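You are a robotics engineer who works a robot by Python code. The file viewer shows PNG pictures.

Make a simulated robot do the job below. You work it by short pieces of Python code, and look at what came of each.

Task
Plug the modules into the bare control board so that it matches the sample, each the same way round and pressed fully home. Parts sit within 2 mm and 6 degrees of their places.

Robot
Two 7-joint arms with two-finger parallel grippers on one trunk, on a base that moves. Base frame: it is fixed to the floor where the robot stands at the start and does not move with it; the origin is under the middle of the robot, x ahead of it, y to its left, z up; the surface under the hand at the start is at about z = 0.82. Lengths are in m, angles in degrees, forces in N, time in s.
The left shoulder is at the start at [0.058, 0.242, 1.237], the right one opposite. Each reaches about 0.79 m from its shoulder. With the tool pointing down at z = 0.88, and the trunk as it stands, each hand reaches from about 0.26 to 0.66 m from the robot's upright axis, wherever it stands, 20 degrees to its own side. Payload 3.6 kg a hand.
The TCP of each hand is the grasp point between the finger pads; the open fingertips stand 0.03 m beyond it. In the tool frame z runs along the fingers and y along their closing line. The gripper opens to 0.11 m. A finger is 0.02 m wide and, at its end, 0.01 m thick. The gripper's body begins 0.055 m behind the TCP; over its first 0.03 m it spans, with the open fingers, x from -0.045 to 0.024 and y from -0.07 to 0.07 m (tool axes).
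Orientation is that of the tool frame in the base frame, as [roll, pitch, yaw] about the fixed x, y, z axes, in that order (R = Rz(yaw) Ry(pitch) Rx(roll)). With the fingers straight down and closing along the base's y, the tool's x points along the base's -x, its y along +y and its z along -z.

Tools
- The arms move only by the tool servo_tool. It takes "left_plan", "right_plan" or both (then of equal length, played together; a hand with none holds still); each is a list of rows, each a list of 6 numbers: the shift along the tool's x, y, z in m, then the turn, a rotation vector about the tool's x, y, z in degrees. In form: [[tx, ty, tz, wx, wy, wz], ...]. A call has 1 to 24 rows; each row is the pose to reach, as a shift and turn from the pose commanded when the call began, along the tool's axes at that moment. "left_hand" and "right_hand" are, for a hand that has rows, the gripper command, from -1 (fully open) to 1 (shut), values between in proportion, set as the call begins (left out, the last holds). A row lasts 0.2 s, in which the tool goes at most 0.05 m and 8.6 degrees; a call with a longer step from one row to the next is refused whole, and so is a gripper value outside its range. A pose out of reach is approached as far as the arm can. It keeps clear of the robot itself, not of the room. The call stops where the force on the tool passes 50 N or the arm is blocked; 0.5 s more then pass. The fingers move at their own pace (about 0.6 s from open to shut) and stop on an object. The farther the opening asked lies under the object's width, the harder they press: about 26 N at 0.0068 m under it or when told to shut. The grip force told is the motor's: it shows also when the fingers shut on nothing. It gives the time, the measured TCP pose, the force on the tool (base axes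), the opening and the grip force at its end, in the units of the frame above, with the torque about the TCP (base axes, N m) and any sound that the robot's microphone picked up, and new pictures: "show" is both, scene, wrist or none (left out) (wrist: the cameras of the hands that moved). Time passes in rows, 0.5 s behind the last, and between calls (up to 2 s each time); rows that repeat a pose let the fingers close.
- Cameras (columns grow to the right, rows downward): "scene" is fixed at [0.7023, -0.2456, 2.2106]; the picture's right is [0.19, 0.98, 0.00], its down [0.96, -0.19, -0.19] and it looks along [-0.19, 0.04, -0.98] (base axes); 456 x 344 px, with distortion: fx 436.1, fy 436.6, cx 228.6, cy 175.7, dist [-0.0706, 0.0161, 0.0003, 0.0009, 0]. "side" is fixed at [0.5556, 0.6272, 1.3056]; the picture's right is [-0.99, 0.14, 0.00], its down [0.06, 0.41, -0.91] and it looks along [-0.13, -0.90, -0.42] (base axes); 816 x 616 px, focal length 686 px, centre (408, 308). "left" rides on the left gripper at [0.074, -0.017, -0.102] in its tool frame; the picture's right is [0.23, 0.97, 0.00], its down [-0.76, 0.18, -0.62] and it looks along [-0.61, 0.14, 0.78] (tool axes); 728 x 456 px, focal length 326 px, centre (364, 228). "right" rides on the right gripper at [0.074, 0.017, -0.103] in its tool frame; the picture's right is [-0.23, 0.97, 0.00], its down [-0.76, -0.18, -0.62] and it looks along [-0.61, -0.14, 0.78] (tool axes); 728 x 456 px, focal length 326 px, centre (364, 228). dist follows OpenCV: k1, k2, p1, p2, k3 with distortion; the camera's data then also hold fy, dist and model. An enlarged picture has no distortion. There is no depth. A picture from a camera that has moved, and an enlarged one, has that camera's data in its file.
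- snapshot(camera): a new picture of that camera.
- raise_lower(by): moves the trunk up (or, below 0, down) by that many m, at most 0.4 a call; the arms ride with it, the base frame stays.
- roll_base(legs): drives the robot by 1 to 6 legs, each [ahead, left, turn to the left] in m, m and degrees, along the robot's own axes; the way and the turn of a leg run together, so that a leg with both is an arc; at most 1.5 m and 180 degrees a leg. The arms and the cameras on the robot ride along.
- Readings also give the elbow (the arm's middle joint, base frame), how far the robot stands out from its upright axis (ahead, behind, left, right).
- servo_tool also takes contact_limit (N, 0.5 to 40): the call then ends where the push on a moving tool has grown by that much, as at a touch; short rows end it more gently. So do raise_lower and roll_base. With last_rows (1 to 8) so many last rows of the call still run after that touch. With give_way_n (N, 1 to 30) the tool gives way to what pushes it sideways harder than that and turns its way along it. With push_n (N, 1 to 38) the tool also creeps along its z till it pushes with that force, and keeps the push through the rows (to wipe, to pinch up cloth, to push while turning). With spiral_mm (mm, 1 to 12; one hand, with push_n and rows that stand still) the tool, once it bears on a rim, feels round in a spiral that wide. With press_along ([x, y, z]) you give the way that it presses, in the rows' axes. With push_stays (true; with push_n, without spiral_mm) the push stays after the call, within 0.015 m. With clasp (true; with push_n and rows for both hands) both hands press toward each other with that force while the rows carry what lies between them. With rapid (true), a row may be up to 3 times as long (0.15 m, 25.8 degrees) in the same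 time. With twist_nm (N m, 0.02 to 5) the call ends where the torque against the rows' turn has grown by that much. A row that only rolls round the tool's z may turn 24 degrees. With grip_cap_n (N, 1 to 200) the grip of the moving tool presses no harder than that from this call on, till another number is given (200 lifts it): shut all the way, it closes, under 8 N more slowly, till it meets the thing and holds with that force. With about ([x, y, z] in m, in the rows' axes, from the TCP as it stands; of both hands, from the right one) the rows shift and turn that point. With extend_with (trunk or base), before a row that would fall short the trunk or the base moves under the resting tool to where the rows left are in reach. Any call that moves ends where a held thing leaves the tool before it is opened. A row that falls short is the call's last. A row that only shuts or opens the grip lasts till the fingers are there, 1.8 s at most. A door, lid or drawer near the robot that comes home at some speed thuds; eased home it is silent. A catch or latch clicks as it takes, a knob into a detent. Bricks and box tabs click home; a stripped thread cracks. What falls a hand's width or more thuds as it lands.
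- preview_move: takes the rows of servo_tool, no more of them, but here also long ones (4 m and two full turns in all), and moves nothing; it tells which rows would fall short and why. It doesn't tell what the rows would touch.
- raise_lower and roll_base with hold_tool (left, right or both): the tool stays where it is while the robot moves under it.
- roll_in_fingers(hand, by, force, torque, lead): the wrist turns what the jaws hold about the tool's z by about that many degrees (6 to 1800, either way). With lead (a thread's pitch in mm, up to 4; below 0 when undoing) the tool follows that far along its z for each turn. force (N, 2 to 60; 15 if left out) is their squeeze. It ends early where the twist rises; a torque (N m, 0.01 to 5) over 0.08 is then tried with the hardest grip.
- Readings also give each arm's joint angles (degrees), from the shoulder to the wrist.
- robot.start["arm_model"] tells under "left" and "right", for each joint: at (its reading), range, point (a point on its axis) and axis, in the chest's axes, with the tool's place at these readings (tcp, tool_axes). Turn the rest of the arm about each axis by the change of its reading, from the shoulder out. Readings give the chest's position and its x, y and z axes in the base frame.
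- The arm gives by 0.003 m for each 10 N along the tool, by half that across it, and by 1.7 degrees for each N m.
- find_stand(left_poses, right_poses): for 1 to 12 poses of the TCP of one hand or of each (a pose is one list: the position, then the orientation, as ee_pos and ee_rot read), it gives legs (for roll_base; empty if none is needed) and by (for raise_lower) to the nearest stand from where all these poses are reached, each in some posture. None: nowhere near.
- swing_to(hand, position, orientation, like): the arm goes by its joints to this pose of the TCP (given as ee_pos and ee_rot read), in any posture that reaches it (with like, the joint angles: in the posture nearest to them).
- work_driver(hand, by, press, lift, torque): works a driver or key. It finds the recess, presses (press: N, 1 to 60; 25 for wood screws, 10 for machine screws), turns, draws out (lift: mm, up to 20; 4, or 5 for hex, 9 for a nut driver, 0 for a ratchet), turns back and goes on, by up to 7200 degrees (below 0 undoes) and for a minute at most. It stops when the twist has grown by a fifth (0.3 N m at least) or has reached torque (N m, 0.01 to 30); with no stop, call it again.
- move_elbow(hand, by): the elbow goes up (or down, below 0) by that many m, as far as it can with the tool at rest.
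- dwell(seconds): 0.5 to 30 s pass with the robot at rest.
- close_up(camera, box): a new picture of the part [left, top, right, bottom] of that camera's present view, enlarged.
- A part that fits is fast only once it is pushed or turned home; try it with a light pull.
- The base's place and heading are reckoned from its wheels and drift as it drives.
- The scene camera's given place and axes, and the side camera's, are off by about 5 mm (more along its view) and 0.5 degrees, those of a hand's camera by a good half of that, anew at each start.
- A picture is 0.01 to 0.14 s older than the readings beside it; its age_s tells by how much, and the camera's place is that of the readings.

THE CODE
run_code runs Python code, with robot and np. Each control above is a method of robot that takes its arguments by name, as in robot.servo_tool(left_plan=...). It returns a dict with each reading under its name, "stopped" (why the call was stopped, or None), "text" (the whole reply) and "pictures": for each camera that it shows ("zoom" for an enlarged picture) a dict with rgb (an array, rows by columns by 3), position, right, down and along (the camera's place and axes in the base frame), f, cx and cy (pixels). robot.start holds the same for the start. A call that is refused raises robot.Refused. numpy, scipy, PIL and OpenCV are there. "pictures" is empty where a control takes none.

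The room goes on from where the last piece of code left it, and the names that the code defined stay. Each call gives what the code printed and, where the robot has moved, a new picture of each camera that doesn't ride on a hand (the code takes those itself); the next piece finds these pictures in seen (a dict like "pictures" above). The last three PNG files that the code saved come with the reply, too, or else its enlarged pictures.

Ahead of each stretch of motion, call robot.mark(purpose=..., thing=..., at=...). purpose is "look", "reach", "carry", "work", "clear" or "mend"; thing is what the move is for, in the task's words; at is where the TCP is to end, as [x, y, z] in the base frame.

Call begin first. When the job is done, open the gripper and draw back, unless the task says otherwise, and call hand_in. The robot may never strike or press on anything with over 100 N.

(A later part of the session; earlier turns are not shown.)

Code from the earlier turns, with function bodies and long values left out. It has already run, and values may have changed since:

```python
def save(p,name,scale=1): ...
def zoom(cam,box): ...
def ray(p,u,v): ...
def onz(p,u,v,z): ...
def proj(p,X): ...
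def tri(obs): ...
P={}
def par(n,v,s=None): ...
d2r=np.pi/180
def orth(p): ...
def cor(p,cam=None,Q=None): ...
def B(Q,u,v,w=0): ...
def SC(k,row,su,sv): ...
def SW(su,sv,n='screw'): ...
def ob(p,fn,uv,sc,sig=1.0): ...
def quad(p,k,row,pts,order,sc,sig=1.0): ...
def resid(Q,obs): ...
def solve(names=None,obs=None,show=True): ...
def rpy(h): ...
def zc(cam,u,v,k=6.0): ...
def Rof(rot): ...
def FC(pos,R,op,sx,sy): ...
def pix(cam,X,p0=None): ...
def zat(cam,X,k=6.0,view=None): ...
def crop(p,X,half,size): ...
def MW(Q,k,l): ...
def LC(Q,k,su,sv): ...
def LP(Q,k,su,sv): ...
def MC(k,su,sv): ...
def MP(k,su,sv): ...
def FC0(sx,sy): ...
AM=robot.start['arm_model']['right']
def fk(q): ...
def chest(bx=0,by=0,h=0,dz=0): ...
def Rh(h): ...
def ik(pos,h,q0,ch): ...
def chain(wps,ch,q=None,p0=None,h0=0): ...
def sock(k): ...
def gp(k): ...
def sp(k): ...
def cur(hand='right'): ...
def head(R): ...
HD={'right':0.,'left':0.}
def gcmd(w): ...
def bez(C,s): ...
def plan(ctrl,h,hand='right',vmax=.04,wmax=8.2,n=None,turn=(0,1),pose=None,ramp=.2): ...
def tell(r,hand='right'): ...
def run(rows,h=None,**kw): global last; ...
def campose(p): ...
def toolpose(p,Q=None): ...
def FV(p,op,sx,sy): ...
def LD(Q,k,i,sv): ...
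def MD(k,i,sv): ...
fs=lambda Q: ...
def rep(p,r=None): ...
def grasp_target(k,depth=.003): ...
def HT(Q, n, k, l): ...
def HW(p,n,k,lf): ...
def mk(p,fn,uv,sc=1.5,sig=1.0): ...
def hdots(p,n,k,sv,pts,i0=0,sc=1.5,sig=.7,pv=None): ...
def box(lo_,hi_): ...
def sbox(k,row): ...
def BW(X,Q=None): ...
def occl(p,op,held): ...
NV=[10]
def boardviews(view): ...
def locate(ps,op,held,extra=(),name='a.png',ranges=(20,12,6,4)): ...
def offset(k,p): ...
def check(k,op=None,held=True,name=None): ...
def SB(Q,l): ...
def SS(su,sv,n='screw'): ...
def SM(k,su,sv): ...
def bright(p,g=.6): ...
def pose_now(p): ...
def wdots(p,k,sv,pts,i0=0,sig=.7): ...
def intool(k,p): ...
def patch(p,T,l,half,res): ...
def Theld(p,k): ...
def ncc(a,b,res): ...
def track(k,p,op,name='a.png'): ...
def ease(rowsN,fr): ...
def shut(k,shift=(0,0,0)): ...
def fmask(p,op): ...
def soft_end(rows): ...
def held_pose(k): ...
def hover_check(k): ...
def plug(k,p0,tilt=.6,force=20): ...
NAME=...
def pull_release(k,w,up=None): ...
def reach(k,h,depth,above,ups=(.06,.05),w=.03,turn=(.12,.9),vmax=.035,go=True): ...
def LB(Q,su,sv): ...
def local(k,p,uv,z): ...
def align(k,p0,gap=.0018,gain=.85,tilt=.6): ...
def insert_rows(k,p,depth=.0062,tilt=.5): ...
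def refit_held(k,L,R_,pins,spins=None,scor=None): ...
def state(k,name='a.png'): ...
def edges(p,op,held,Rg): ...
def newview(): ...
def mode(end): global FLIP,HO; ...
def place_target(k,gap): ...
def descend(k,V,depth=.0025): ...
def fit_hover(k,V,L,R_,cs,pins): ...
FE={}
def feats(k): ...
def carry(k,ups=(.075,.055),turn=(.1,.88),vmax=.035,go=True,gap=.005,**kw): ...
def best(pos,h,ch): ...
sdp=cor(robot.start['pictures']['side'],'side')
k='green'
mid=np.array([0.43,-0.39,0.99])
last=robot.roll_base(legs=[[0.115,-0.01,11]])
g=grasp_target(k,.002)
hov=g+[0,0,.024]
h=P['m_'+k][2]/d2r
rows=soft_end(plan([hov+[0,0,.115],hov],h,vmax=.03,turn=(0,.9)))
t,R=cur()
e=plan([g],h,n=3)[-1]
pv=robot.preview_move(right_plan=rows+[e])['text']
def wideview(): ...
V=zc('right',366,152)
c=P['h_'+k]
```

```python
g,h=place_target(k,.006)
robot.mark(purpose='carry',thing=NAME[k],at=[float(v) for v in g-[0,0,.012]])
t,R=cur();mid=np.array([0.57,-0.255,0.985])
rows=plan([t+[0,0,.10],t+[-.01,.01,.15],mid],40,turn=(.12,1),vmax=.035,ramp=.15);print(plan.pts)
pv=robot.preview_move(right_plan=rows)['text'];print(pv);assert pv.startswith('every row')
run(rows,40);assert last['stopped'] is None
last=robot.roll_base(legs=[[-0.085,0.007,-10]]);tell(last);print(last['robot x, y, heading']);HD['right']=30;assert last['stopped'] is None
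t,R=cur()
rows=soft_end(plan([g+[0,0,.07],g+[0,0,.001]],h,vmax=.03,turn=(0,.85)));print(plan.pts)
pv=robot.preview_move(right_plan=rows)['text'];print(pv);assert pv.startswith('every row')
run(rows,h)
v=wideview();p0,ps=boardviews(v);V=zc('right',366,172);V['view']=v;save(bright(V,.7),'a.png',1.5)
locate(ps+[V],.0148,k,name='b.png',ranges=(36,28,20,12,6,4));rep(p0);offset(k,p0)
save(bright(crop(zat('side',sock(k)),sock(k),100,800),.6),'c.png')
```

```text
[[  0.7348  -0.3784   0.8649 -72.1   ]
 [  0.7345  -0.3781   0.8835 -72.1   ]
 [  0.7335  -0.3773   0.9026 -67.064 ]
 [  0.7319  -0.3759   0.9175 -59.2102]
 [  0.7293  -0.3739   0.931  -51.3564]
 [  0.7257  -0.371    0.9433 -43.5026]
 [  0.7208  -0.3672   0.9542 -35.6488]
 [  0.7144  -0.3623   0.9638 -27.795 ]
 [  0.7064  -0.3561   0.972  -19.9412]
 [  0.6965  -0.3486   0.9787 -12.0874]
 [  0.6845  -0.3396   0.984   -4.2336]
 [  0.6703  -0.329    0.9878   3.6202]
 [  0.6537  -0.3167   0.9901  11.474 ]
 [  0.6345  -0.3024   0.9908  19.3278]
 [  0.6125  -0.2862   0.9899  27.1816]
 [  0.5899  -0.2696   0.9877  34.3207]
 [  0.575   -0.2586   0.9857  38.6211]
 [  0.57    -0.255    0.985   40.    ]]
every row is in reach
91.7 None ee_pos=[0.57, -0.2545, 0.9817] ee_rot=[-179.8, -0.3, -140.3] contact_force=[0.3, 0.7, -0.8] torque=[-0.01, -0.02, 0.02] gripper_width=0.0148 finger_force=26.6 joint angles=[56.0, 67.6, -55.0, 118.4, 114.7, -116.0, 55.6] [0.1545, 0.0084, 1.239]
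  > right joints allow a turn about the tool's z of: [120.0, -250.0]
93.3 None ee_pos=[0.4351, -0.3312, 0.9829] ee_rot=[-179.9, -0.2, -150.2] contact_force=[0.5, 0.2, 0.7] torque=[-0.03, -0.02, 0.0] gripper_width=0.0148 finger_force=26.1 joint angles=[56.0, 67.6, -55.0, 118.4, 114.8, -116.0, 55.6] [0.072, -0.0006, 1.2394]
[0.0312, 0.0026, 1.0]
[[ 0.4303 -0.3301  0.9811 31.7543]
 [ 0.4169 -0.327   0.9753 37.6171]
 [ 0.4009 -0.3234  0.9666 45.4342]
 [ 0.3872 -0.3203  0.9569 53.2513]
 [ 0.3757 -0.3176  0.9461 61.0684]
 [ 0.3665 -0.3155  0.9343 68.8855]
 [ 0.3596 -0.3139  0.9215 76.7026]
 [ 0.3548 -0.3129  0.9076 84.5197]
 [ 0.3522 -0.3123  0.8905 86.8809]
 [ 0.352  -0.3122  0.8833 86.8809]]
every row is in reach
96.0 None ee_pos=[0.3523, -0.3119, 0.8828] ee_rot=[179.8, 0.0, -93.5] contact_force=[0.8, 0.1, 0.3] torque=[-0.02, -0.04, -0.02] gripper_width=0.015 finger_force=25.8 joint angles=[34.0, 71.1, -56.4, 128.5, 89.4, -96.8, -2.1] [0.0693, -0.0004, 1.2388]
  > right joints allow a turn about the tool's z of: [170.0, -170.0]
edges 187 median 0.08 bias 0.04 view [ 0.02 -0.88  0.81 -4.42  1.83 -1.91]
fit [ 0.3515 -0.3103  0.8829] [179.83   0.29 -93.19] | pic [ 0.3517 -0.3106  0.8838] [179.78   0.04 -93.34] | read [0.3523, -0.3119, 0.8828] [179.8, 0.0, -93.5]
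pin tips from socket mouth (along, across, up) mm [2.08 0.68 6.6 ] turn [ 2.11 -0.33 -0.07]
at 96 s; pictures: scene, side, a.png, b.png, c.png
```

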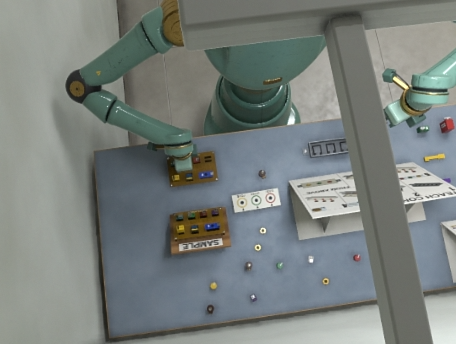

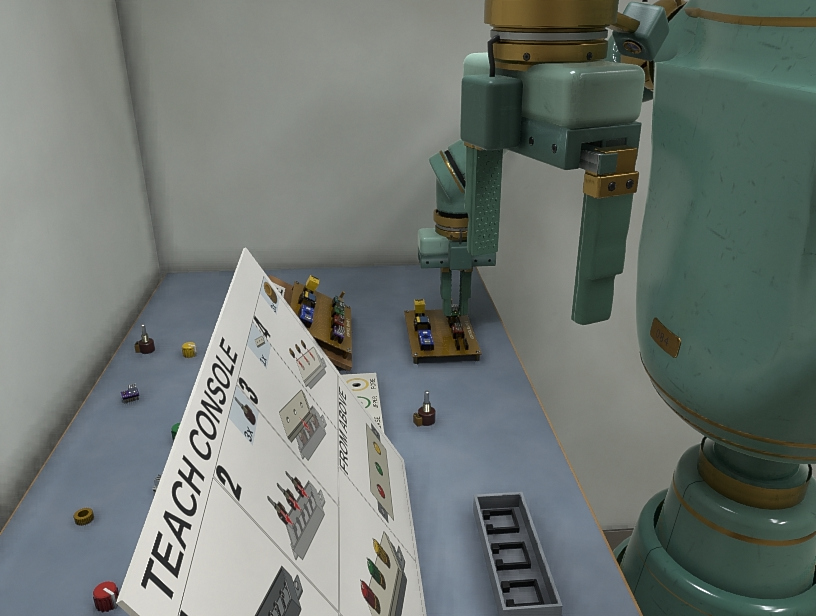

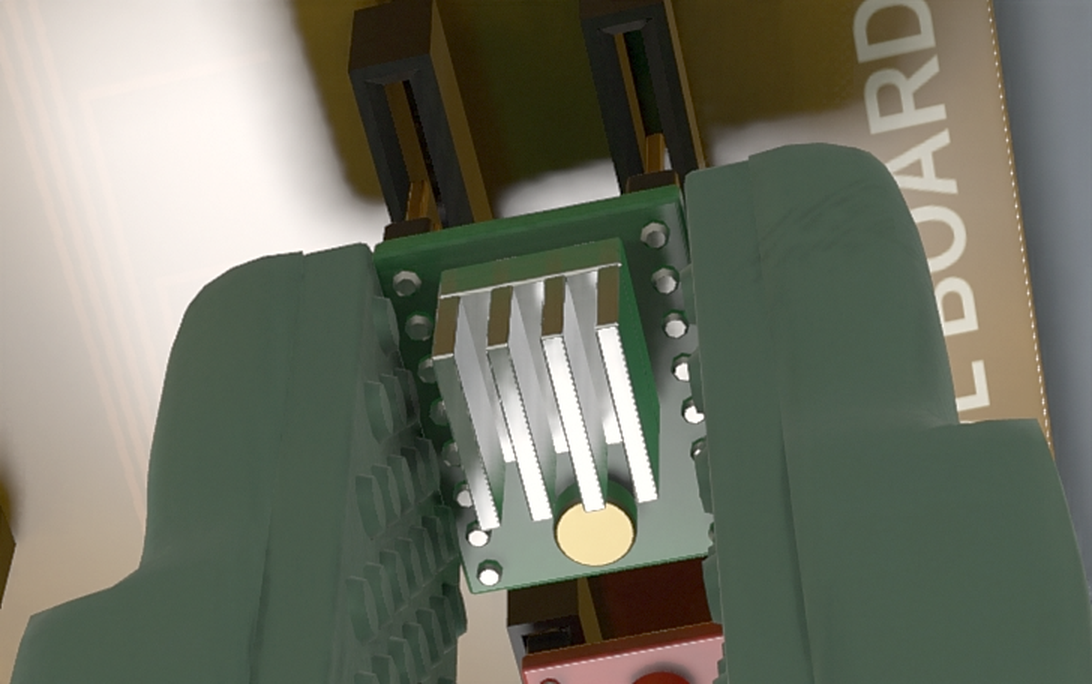

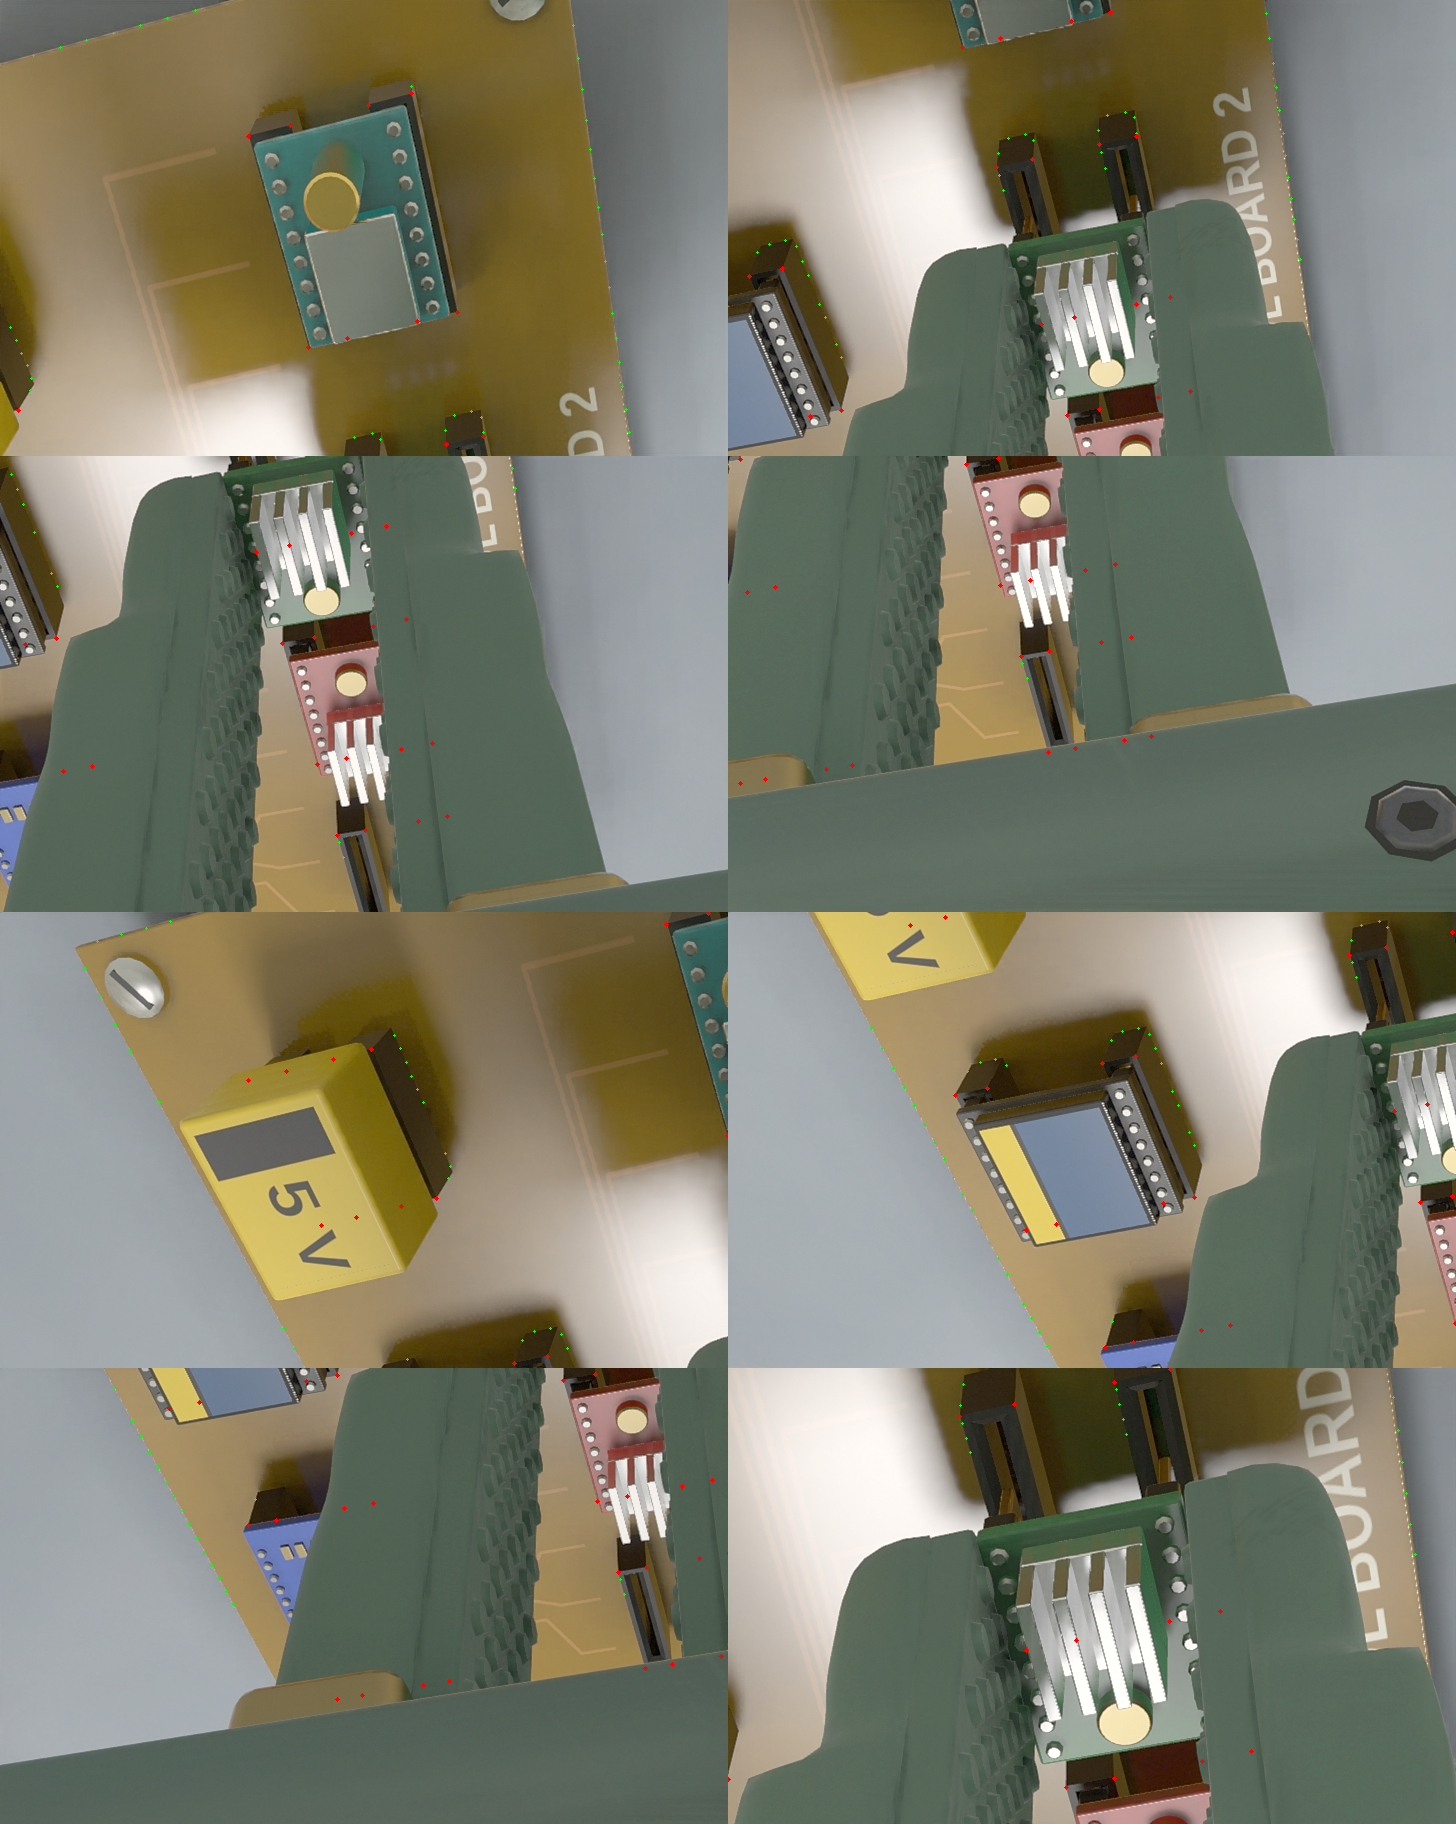

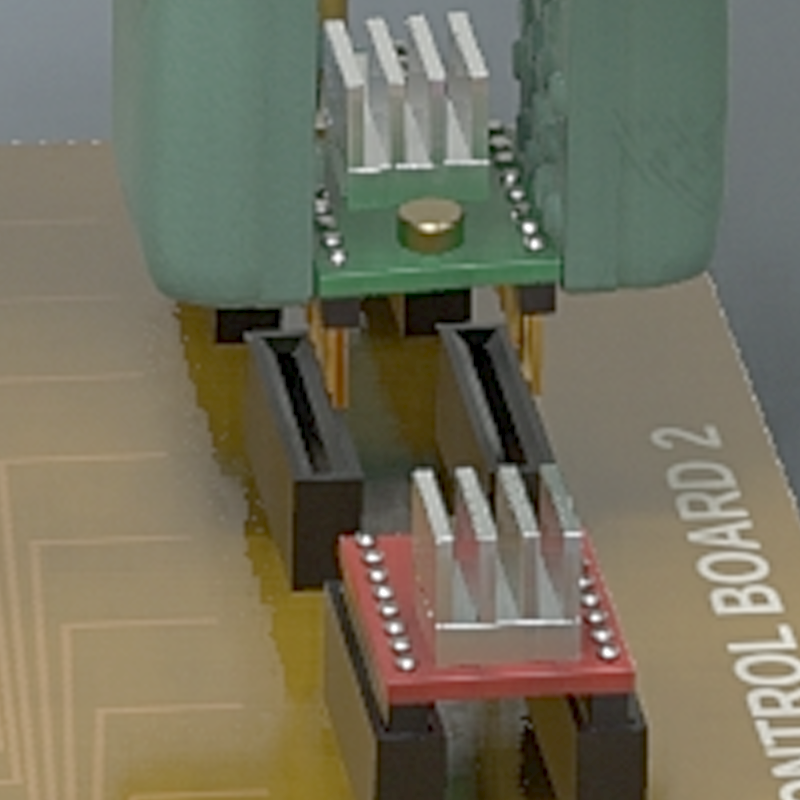

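```python
refit_held(k,[(406,285),(418,328),None,None,None,None,(478,538),(489,576)],[(655,236),(666,282),(675,328),(685,372)],[(418,185),(654,138)],[(343,405),(537,392)],[(319,276),(558,260)])
VB=P[p0['view']].copy()
def newview():
    NV[0]+=1;n='v%d'%NV[0];par(n,VB,[.0015,.0015,.0015,.003,.003,.003]);return n
p0,e=align(k,p0,gap=.002)
if np.abs(e[:2]).max()<.0011: p0=plug(k,p0,tilt=.3,force=18)
```

```text
rms 0.81 max 1.71 7
h_green [ -0.47  -0.05  27.15 -31.    -3.23   3.  ] +- [0.06 0.02 0.09 5.04 6.   2.36]
pin tips from socket mouth (along, across, up) mm [2.67 0.63 5.6 ] turn [ 1.95 -0.47 -0.01]
pin tips from socket mouth (along, across, up) mm [2.67 0.63 5.6 ] turn [ 1.95 -0.47 -0.01]
96.7 None ee_pos=[0.3512, -0.3132, 0.8799] ee_rot=[-178.9, -0.2, -93.4] contact_force=[0.5, -0.1, 0.1] torque=[0.02, -0.01, 0.04] gripper_width=0.0148 finger_force=26.0 joint angles=[33.0, 71.6, -56.4, 128.9, 86.8, -95.1, -2.4] [0.0695, -0.0004, 1.2388]
  > right joints allow a turn about the tool's z of: [170.0, -170.0]
edges 194 median 0.06 bias 0.01 view [-2.12 -0.91  1.72 -5.2   0.31 -1.55]
fit [ 0.352  -0.3124  0.88  ] [-178.84    0.05  -93.16] | pic [ 0.3497 -0.3127  0.8814] [-178.95   -0.22  -93.25] | read [0.3512, -0.3132, 0.8799] [-178.9, -0.2, -93.4]
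pin tips from socket mouth (along, across, up) mm [ 0.41 -0.82  2.62] turn [ 0.62 -0.24  0.01]
pin tips from socket mouth (along, across, up) mm [ 0.41 -0.82  2.62] turn [ 0.62 -0.24  0.01]
98.2 stopped in row 5 (right hand): the force on the tool changed by as much as was asked; the commanded pose now lies on the row's line, as far along as the tool got ee_pos=[0.351, -0.3147, 0.8757] ee_rot=[-178.6, -0.3, -93.4] contact_force=[0.5, 0.1, 0.3] torque=[-0.02, 0.01, -0.03] gripper_width=0.0149 finger_force=25.9 joint angles=[32.2, 71.6, -56.6, 128.8, 85.3, -94.1, -2.7] [0.0693, -0.0003, 1.2388]
  > right joints allow a turn about the tool's z of: [170.0, -170.0]
  > stopped in row 5 (right hand): the force on the tool changed by as much as was asked; the commanded pose now lies on the row's line, as far along as the tool got
edges 156 median 0.07 bias 0.0 view [-0.17 -2.2   1.23 -4.7   0.71 -1.36]
fit [ 0.3509 -0.3131  0.8753] [-178.41   -0.03  -93.17] | pic [ 0.3509 -0.3126  0.8773] [-178.49   -0.29  -93.26] | read [0.351, -0.3147, 0.8757] [-178.6, -0.3, -93.4]
pin tips from socket mouth (along, across, up) mm [-0.33  0.   -2.  ] turn [ 0.18 -0.15  0.  ]
99.4 None ee_pos=[0.3509, -0.3135, 0.8729] ee_rot=[-178.5, -0.4, -93.3] contact_force=[-2.4, -1.2, 17.9] torque=[-0.01, 0.12, 0.0] gripper_width=0.0147 finger_force=26.4 joint angles=[31.7, 71.1, -56.8, 128.1, 84.2, -93.5, -3.1] [0.0678, 0.0004, 1.2388]
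  > right joints allow a turn about the tool's z of: [170.0, -170.0]
  > heard: snap
edges 120 median 0.09 bias -0.0 view [-0.36 -0.22  1.39 -4.81 -1.88 -0.63]
fit [ 0.3508 -0.3126  0.8706] [-178.23   -0.15  -93.16] | pic [ 0.3498 -0.3136  0.8714] [-178.4    -0.39  -93.13] | read [0.3509, -0.3135, 0.8729] [-178.5, -0.4, -93.3]
pin tips from socket mouth (along, across, up) mm [ 0.   -0.01 -6.76] turn [ 0.01 -0.04  0.01]
at 99 s; pictures: scene, side, a.png, c.png
```

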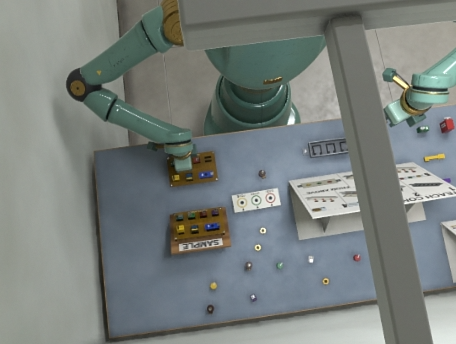

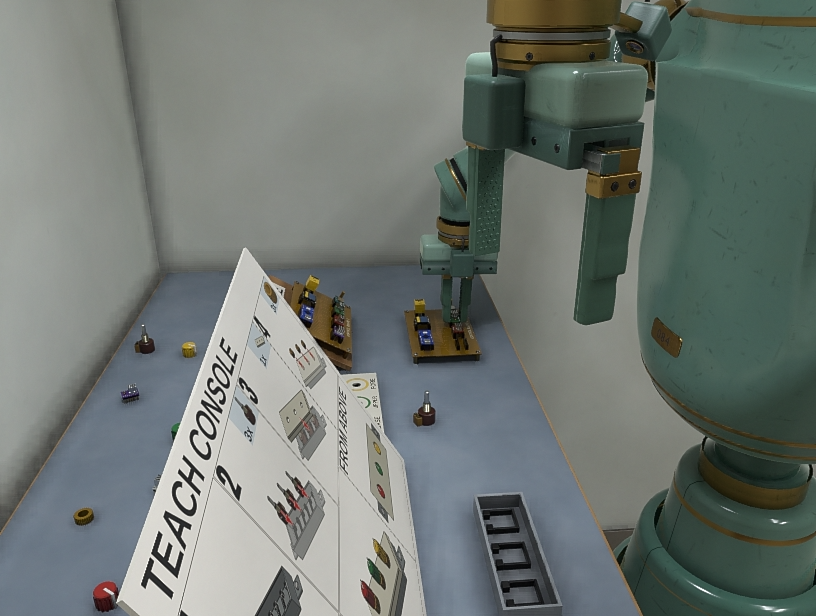

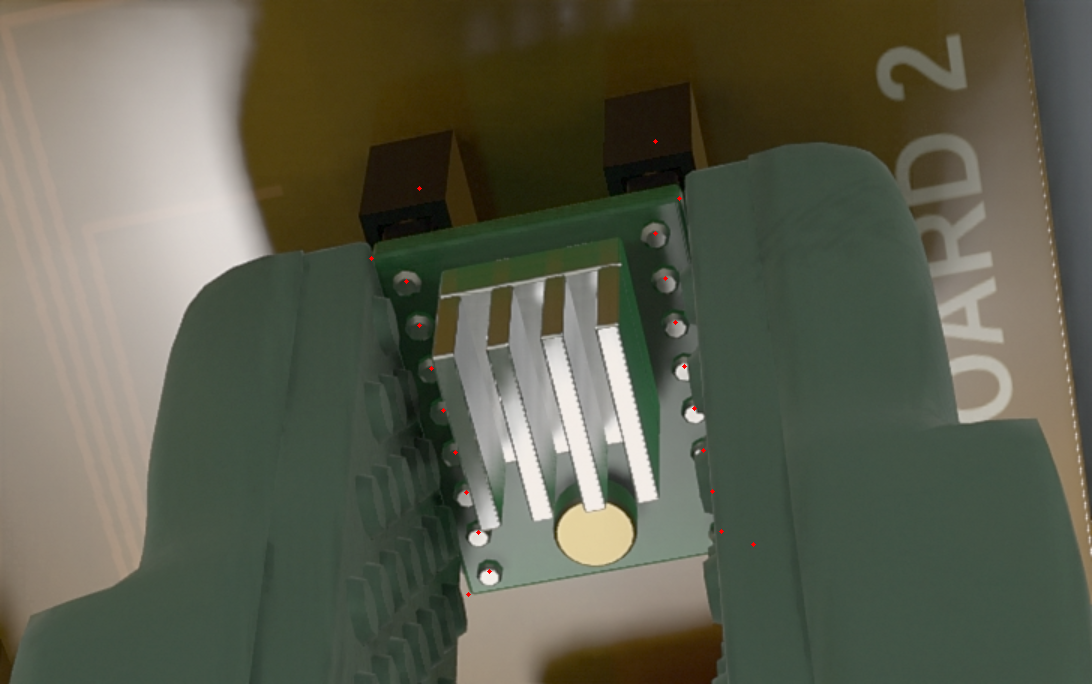

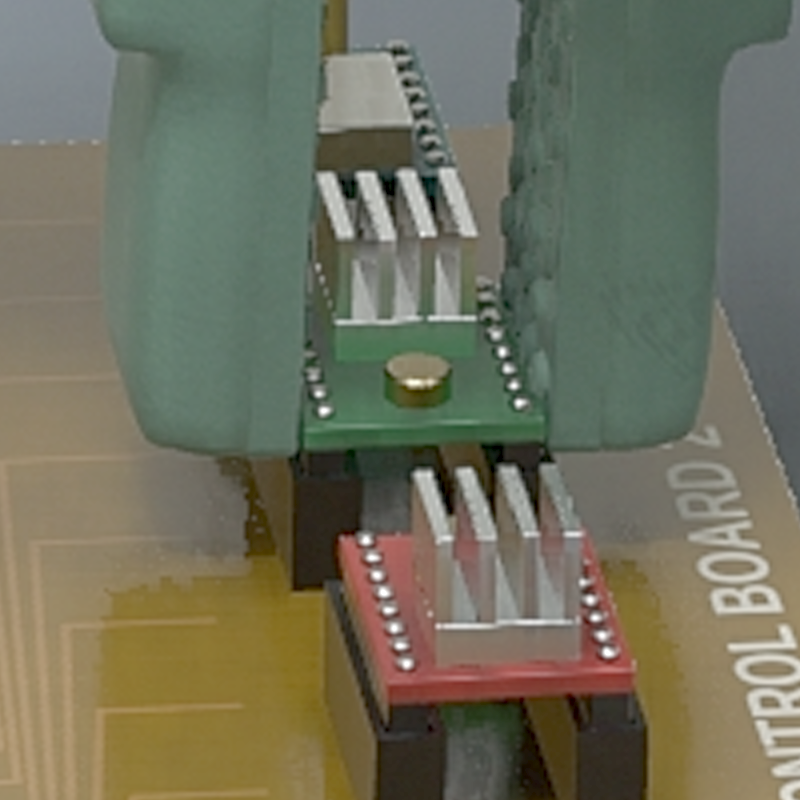

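```python
p0=pull_release(k,.028,up=last['right_contact_force'][2]/2600+.0008)
Zw=zoom('scene',[90,230,240,344]);Zw['cam']='scene';save(Zw,'a.png',2)
Sw=zoom('side',[0,200,280,412]);Sw['cam']='side';save(Sw,'b.png')
q=np.array(last['right_joint angles'])
for b in[(.0,.08,22,0),(.02,.12,15,0),(.03,.14,10,0)]:
    ch=chest(*b);print(b,ch[0]+ch[1]@AM['point'][1]);chain([('ps',sp('purple'),-93.4)],ch,q=np.array([45,70,-60,120,95,-100,80.]),p0=sp('purple')+[.05,0,.05],h0=-20)
```

```text
100.4 None ee_pos=[0.351, -0.3135, 0.873] ee_rot=[-178.6, -0.3, -93.3] contact_force=[-0.7, 0.3, -4.5] torque=[-0.04, 0.0, -0.01] gripper_width=0.0147 finger_force=26.2 joint angles=[31.8, 71.2, -56.8, 128.3, 84.4, -93.7, -2.9] [0.0691, -0.0011, 1.2392]
  > right joints allow a turn about the tool's z of: [170.0, -170.0]
edges 120 median 0.12 bias 0.03 view [-0.38 -0.68  0.43 -3.11 -0.2  -1.89]
fit [ 0.3509 -0.3127  0.8706] [-178.38   -0.06  -93.17] | pic [ 0.3504 -0.3126  0.8711] [-178.5    -0.21  -93.25] | read [0.351, -0.3135, 0.873] [-178.6, -0.3, -93.3]
pin tips from socket mouth (along, across, up) mm [ 0.01  0.01 -6.75] turn [ 0.16 -0.13  0.  ]
101.6 None ee_pos=[0.3511, -0.3135, 0.8722] ee_rot=[-178.6, -0.3, -93.3] contact_force=[-0.1, -0.3, 0.1] torque=[0.02, -0.02, 0.0] gripper_width=0.0289 finger_force=0.1 joint angles=[31.8, 71.2, -56.8, 128.3, 84.5, -93.7, -2.9] [0.0689, -0.001, 1.2393]
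  > right joints allow a turn about the tool's z of: [170.0, -170.0]
edges 97 median 0.07 bias 0.02 view [-0.9  -1.01  0.6  -4.1   1.09 -1.63]
fit [ 0.3511 -0.3127  0.8708] [-178.41    0.    -93.12] | pic [ 0.3504 -0.3125  0.8716] [-178.48   -0.22  -93.23] | read [0.3511, -0.3135, 0.8722] [-178.6, -0.3, -93.3]
pin tips from socket mouth (along, across, up) mm [ 0.02 -0.24 -7.5 ] turn [ 0.19 -0.19  0.06]
(0.0, 0.08, 22, 0) [ 0.1435 -0.1227  1.2376]
ps -93 [  74.  101. -113.  132.   77.  -64.  172.] 0.2 [ 0.23 -0.43  1.24]
(0.02, 0.12, 15, 0) [ 0.1377 -0.0987  1.2376]
ps -93 [ 39.  98. -79. 129.  79. -59. 165.] 0.0 [ 0.21 -0.4   1.25]
(0.03, 0.14, 10, 0) [ 0.1282 -0.0881  1.2376]
ps -93 [ 37.  95. -73. 126.  82. -63. 161.] 0.0 [ 0.19 -0.4   1.24]
at 102 s; pictures: scene, side, c.png, a.png, b.png
```

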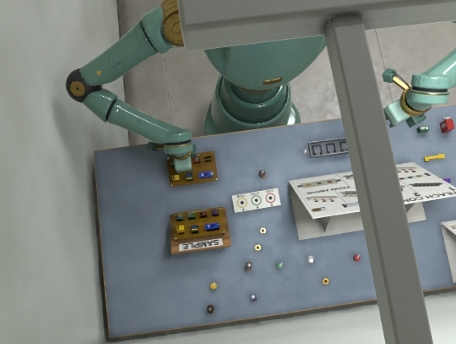

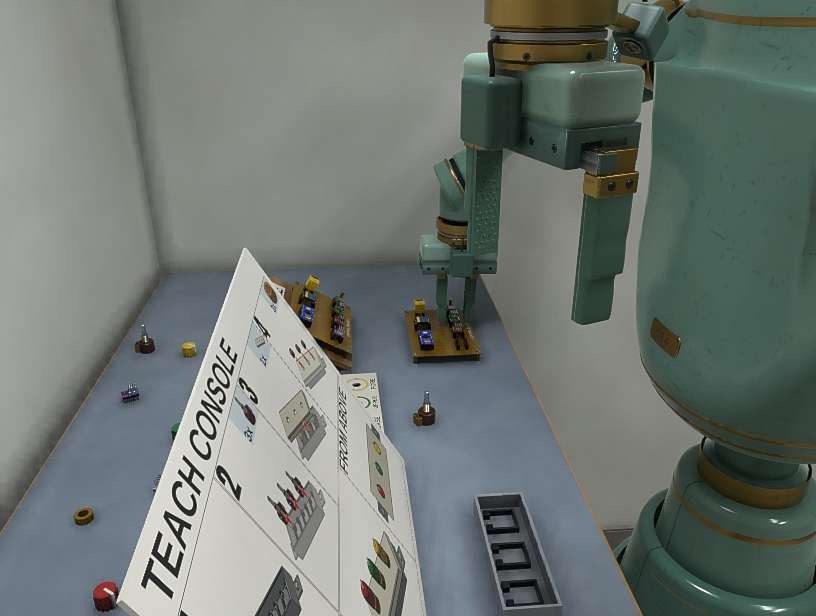

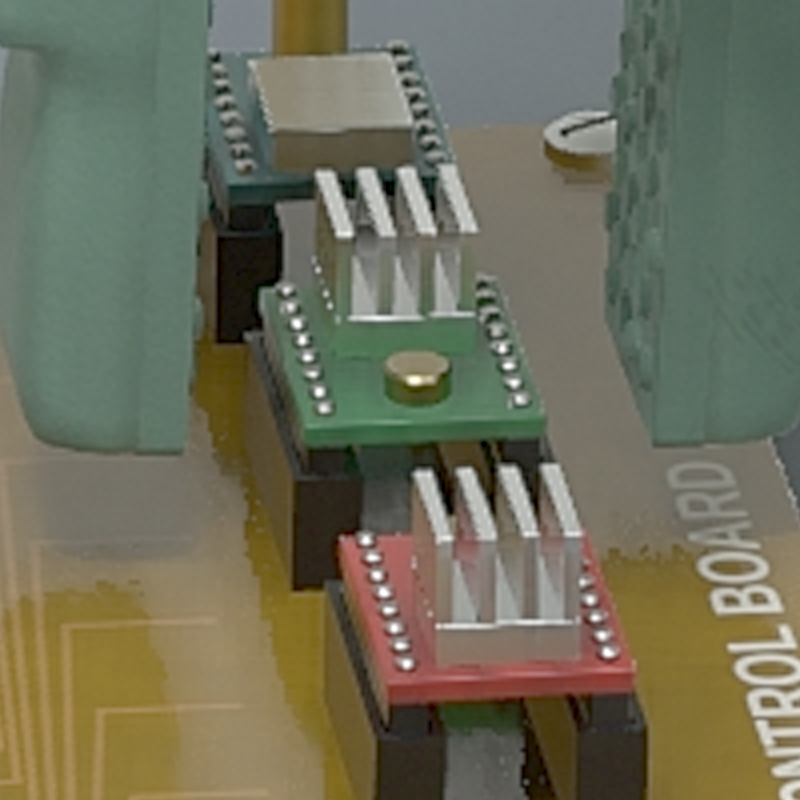

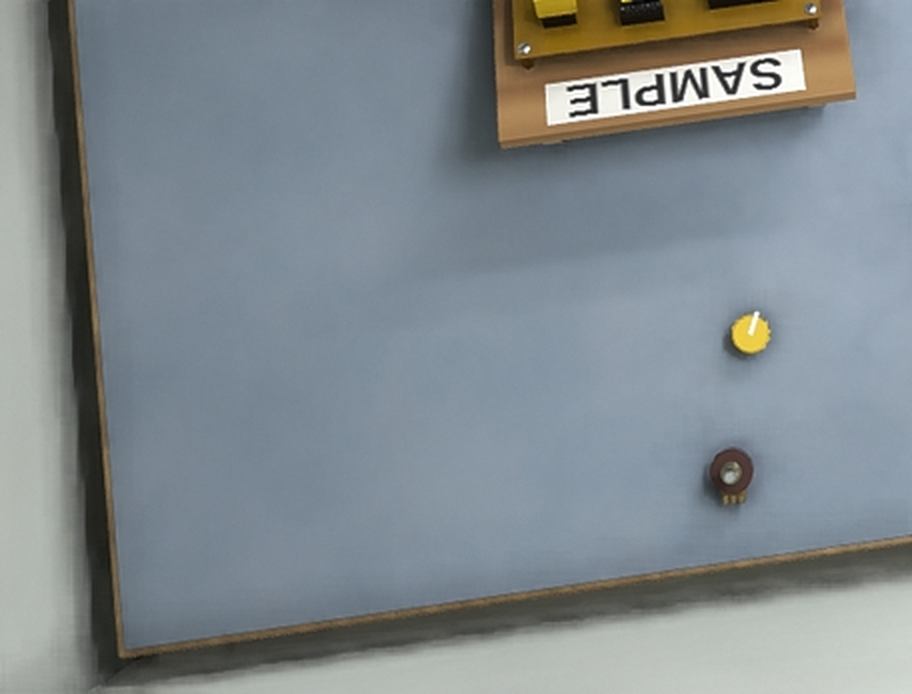

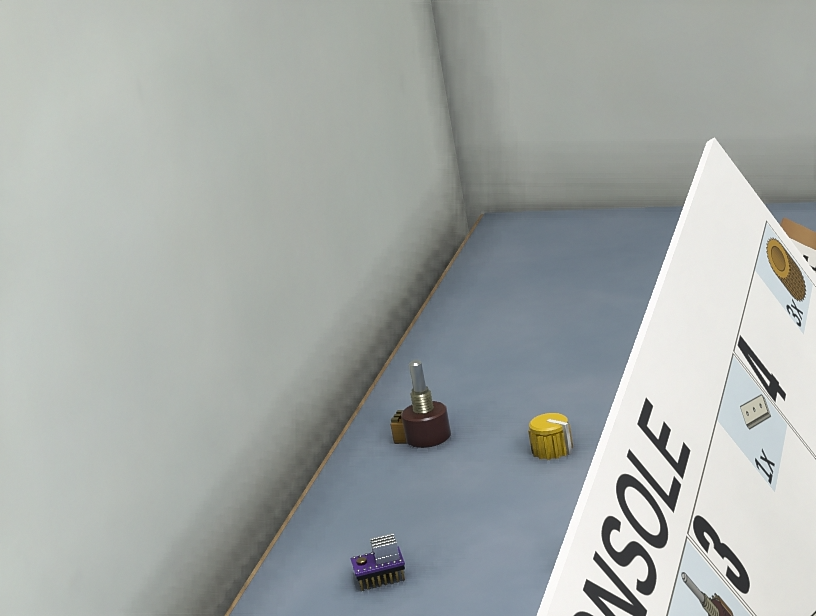

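```python
a,b=cor(Zw),cor(Sw);d1=ray(a,97/2,688/2)[:2];d2=ray(b,450,112)[:2]
s=np.linalg.solve(np.c_[d1,-d2],b['position'][:2]-a['position'][:2]);cn=a['position'][:2]+d1*s[0];wallx=cn[0]+(-0.16-cn[1])*np.tan(3.35*d2r);print('room corner',cn,'wall x at purple',wallx)
assert wallx>0.892
mode(True);k='purple';g=grasp_target(k,.002)
t,R=cur();mid=np.array([0.41,-0.365,0.985])
rows=plan([t+[0,0,.085],mid],86.5,vmax=.035);print(plan.pts)
pv=robot.preview_move(right_plan=rows)['text'];print(pv);assert pv.startswith('every row')
robot.mark(purpose='reach',thing=NAME[k],at=[float(v) for v in g])
run(rows,86.5,right_hand=gcmd(.034))
last=robot.roll_base(legs=[[0.086,-0.018,25]]);tell(last);print(last['robot x, y, heading'],last['stands out']);HD['right']=111
```

```text
room corner [ 0.8585 -0.6526] wall x at purple 0.8873121860405198
Traceback (most recent call last):
  File "code60", line 4, in <module>
    assert wallx>0.892
           ^^^^^^^^^^^
AssertionError
at 102 s; pictures: none, as the robot has not moved
```

```python
FLIP,HO=np.diag([1.,-1,-1]),180
k='purple';g=grasp_target(k,.002)
for b in[(.04,.19,10,0),(.03,.17,15,0)]:
    ch=chest(*b);print(b);chain([('ps',sp('purple'),-93.4)],ch,q=np.array([45,70,-60,120,95,-100,80.]),p0=sp('purple')+[.05,0,.05],h0=-20)
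t,R=cur();mid=np.array([0.41,-0.365,0.985])
rows=plan([t+[0,0,.085],mid],40,vmax=.035,turn=(.2,1));print(plan.pts)
pv=robot.preview_move(right_plan=rows)['text'];print(pv);assert pv.startswith('every row')
robot.mark(purpose='reach',thing=NAME[k],at=[float(v) for v in g])
run(rows,40,right_hand=gcmd(.03))
last=robot.roll_base(legs=[[0.086,-0.018,25]]);tell(last);print(last['robot x, y, heading'],last['stands out']);HD['right']=65
```

```text
(0.04, 0.19, 10, 0)
ps -93 [ 40. 101. -80. 122.  85. -55. 148.] 0.0 [ 0.18 -0.35  1.26]
(0.03, 0.17, 15, 0)
ps -93 [ 43. 104. -87. 124.  82. -51. 152.] 0.0 [ 0.2  -0.35  1.28]
[[ 0.3513 -0.3136  0.8811 86.7   ]
 [ 0.3538 -0.3159  0.9059 85.902 ]
 [ 0.358  -0.3195  0.9237 78.3771]
 [ 0.3642 -0.3249  0.9396 70.8522]
 [ 0.3723 -0.3321  0.9536 63.3273]
 [ 0.3824 -0.3409  0.9658 55.8023]
 [ 0.3945 -0.3514  0.976  48.2774]
 [ 0.4059 -0.3614  0.9829 42.091 ]
 [ 0.41   -0.365   0.985  40.    ]]
every row is in reach
103.7 None ee_pos=[0.4102, -0.3652, 0.986] ee_rot=[179.9, -0.1, -140.1] contact_force=[0.6, 0.2, -0.2] torque=[0.02, 0.0, 0.01] gripper_width=0.0289 finger_force=0.0 joint angles=[50.2, 76.2, -50.9, 121.4, 114.1, -110.0, 38.0] [0.0689, -0.0011, 1.2393]
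  > right joints allow a turn about the tool's z of: [130.0, -230.0]
105.7 None ee_pos=[0.6142, -0.1705, 0.986] ee_rot=[-180.0, -0.2, -115.1] contact_force=[-0.3, 0.4, 0.2] torque=[-0.02, -0.01, 0.03] gripper_width=0.0289 finger_force=0.0 joint angles=[50.2, 76.2, -50.9, 121.5, 114.0, -110.0, 38.0] [0.1537, 0.0188, 1.2395]
[0.1181, 0.0024, 25.5] [0.455, 0.316, 0.546, 0.611]
at 106 s; pictures: scene, side
```

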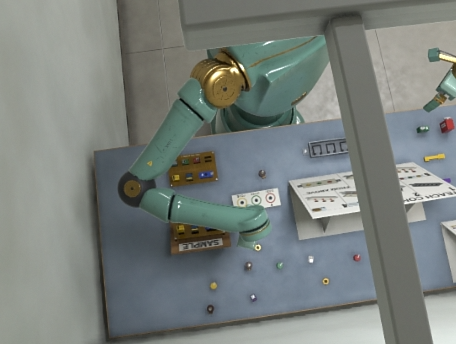

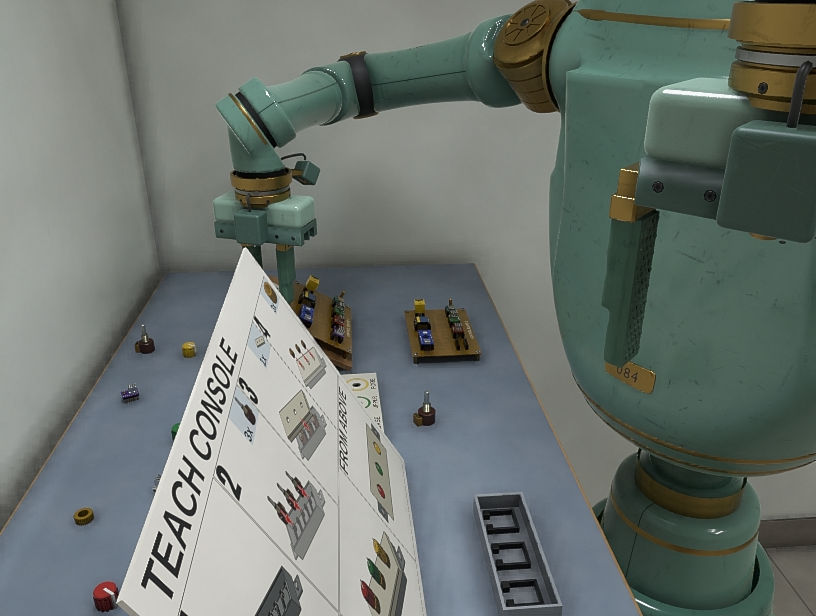

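```python
hov=g+[-.002,0,.024];h=P['m_'+k][2]/d2r-180
rows=soft_end(plan([hov+[-.005,0,.10],hov],h,vmax=.03,turn=(0,.65)));print(plan.pts)
e=plan([g],h,n=3)[-1]
pv=robot.preview_move(right_plan=rows+[e])['text'];print(pv);assert pv.startswith('every row')
run(rows,h)
V=zc('right',366,152);V['view']=wideview();save(bright(V,.7),'a.png',1.5)
```

```text
[[ 0.6207 -0.1709  0.9858 63.7207]
 [ 0.6403 -0.1722  0.9847 60.0596]
 [ 0.6686 -0.174   0.982  54.3594]
 [ 0.6969 -0.1758  0.9775 48.0448]
 [ 0.7248 -0.1776  0.9706 41.0087]
 [ 0.7509 -0.1793  0.9605 33.2293]
 [ 0.7725 -0.1806  0.9479 25.3675]
 [ 0.7909 -0.1818  0.9308 20.5285]
 [ 0.8047 -0.1826  0.9061 20.5285]
 [ 0.809  -0.1828  0.887  20.5285]
 [ 0.8096 -0.1828  0.8805 20.5285]]
every row is in reach
108.3 None ee_pos=[0.8093, -0.1841, 0.8798] ee_rot=[-180.0, 0.0, -159.4] contact_force=[-0.6, 0.6, -0.1] torque=[0.01, -0.01, -0.02] gripper_width=0.0289 finger_force=0.1 joint angles=[59.6, 45.9, -51.7, 55.1, 95.6, -101.4, 38.7] [0.1534, 0.0184, 1.2395]
  > right joints allow a turn about the tool's z of: [130.0, -210.0]
at 108 s; pictures: scene, side, a.png
```

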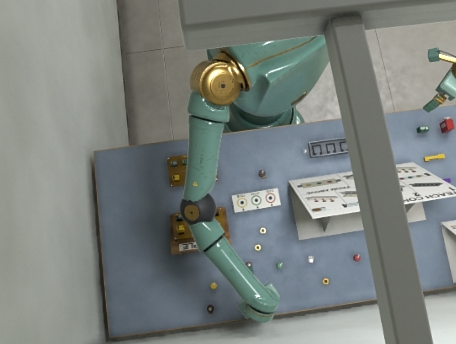

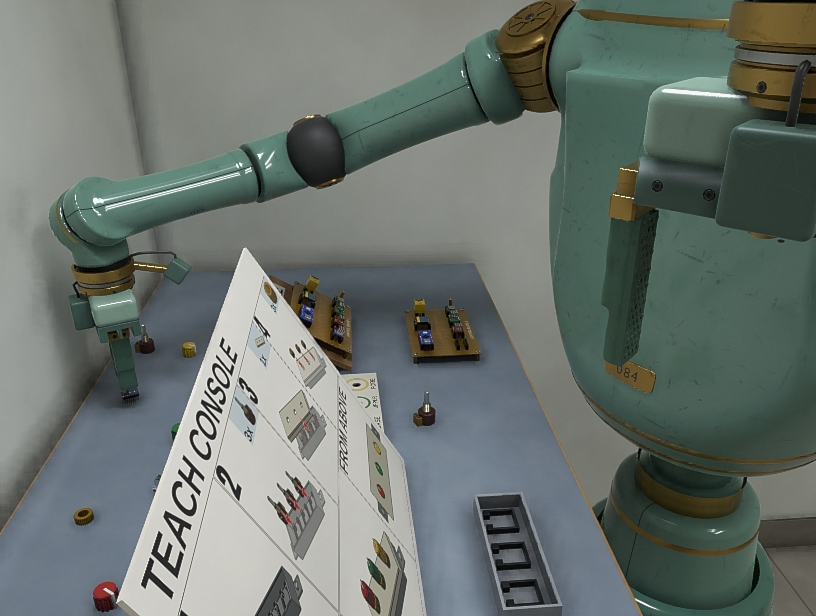

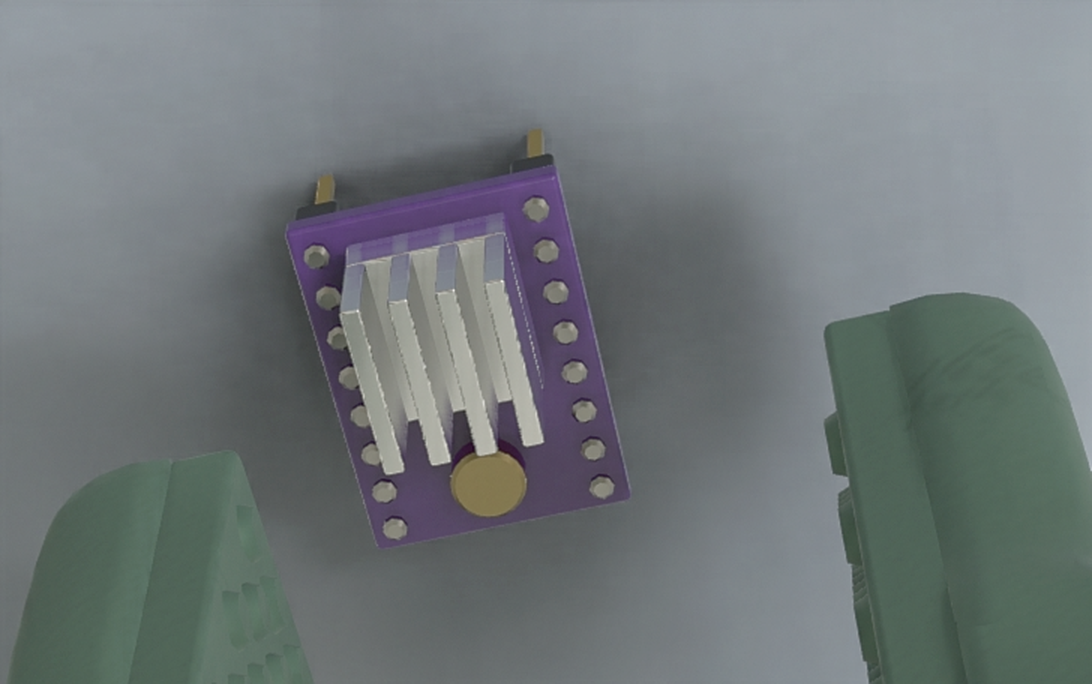

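```python
fit_hover(k,V,[(536,210),(546,252),(556,293),(565,333),(575,373),(584,412),(593,450),(602,488)][::-1],[(316,259),(328,299),None,None,None,None,(384,493),(395,530)][::-1],{(1,1):(285,235),(1,-1):(557,175),(-1,-1):(631,498),(-1,1):(378,549)},{(1,1):(326,179),(1,-1):(535,133)})
FE[k]=[LD(P,k,i,sv)-[0,0,.0004] for sv,I in((-1,range(8)),(1,(0,1,6,7))) for i in I]+[LC(P,k,su,sv) for su in(-1,1) for sv in(-1,1)]+[LP(P,k,1,sv) for sv in(-1,1)]
W=descend(k,V,.0023);c=P['h_'+k]
if .0273<c[2]<.0282 and np.abs(c[:2]).max()<.0015: W=shut(k)
```

```text
rms 0.33 max 1.08 11
v65 [ 5.27 -0.38  1.31 -5.1   4.04 -0.32] +- [0.74 0.68 0.39 3.35 3.71 3.76]
m_purple [ 811.58 -182.84 3500.67] +- [0.4  0.4  4.37]
fit [ 0.8104 -0.1771  0.8797] [-179.99    0.33 -159.18] | pic [ 0.8101 -0.183   0.8805] [-179.89    0.01 -159.34] | read [0.8093, -0.1841, 0.8798] [-180.0, 0.0, -159.4]
module top in tool mm [ 1.25 -5.76 51.19] [-0.01  0.33  0.25]
[ 0.0011 -0.0058  0.0235 -0.0078  0.3328  0.2459]
109.4 None ee_pos=[0.8111, -0.1878, 0.8574] ee_rot=[179.9, -0.2, -160.0] contact_force=[-0.2, 0.7, 0.0] torque=[-0.04, -0.03, -0.03] gripper_width=0.0289 finger_force=0.0 joint angles=[58.5, 43.9, -51.5, 50.2, 93.3, -97.5, 34.5] [0.1534, 0.0186, 1.2395]
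  > right joints allow a turn about the tool's z of: [130.0, -200.0]
rms 1.3 max 5.5 10
rms 1.31 max 5.73 10
h_purple [ 0.64  0.08 28.36 -6.1  -0.82 -7.  ] +- [0.07 0.01 0.12 2.16 2.12 1.04]
coarse 0.76 points 18
at 109 s; pictures: scene, side, a.png
```

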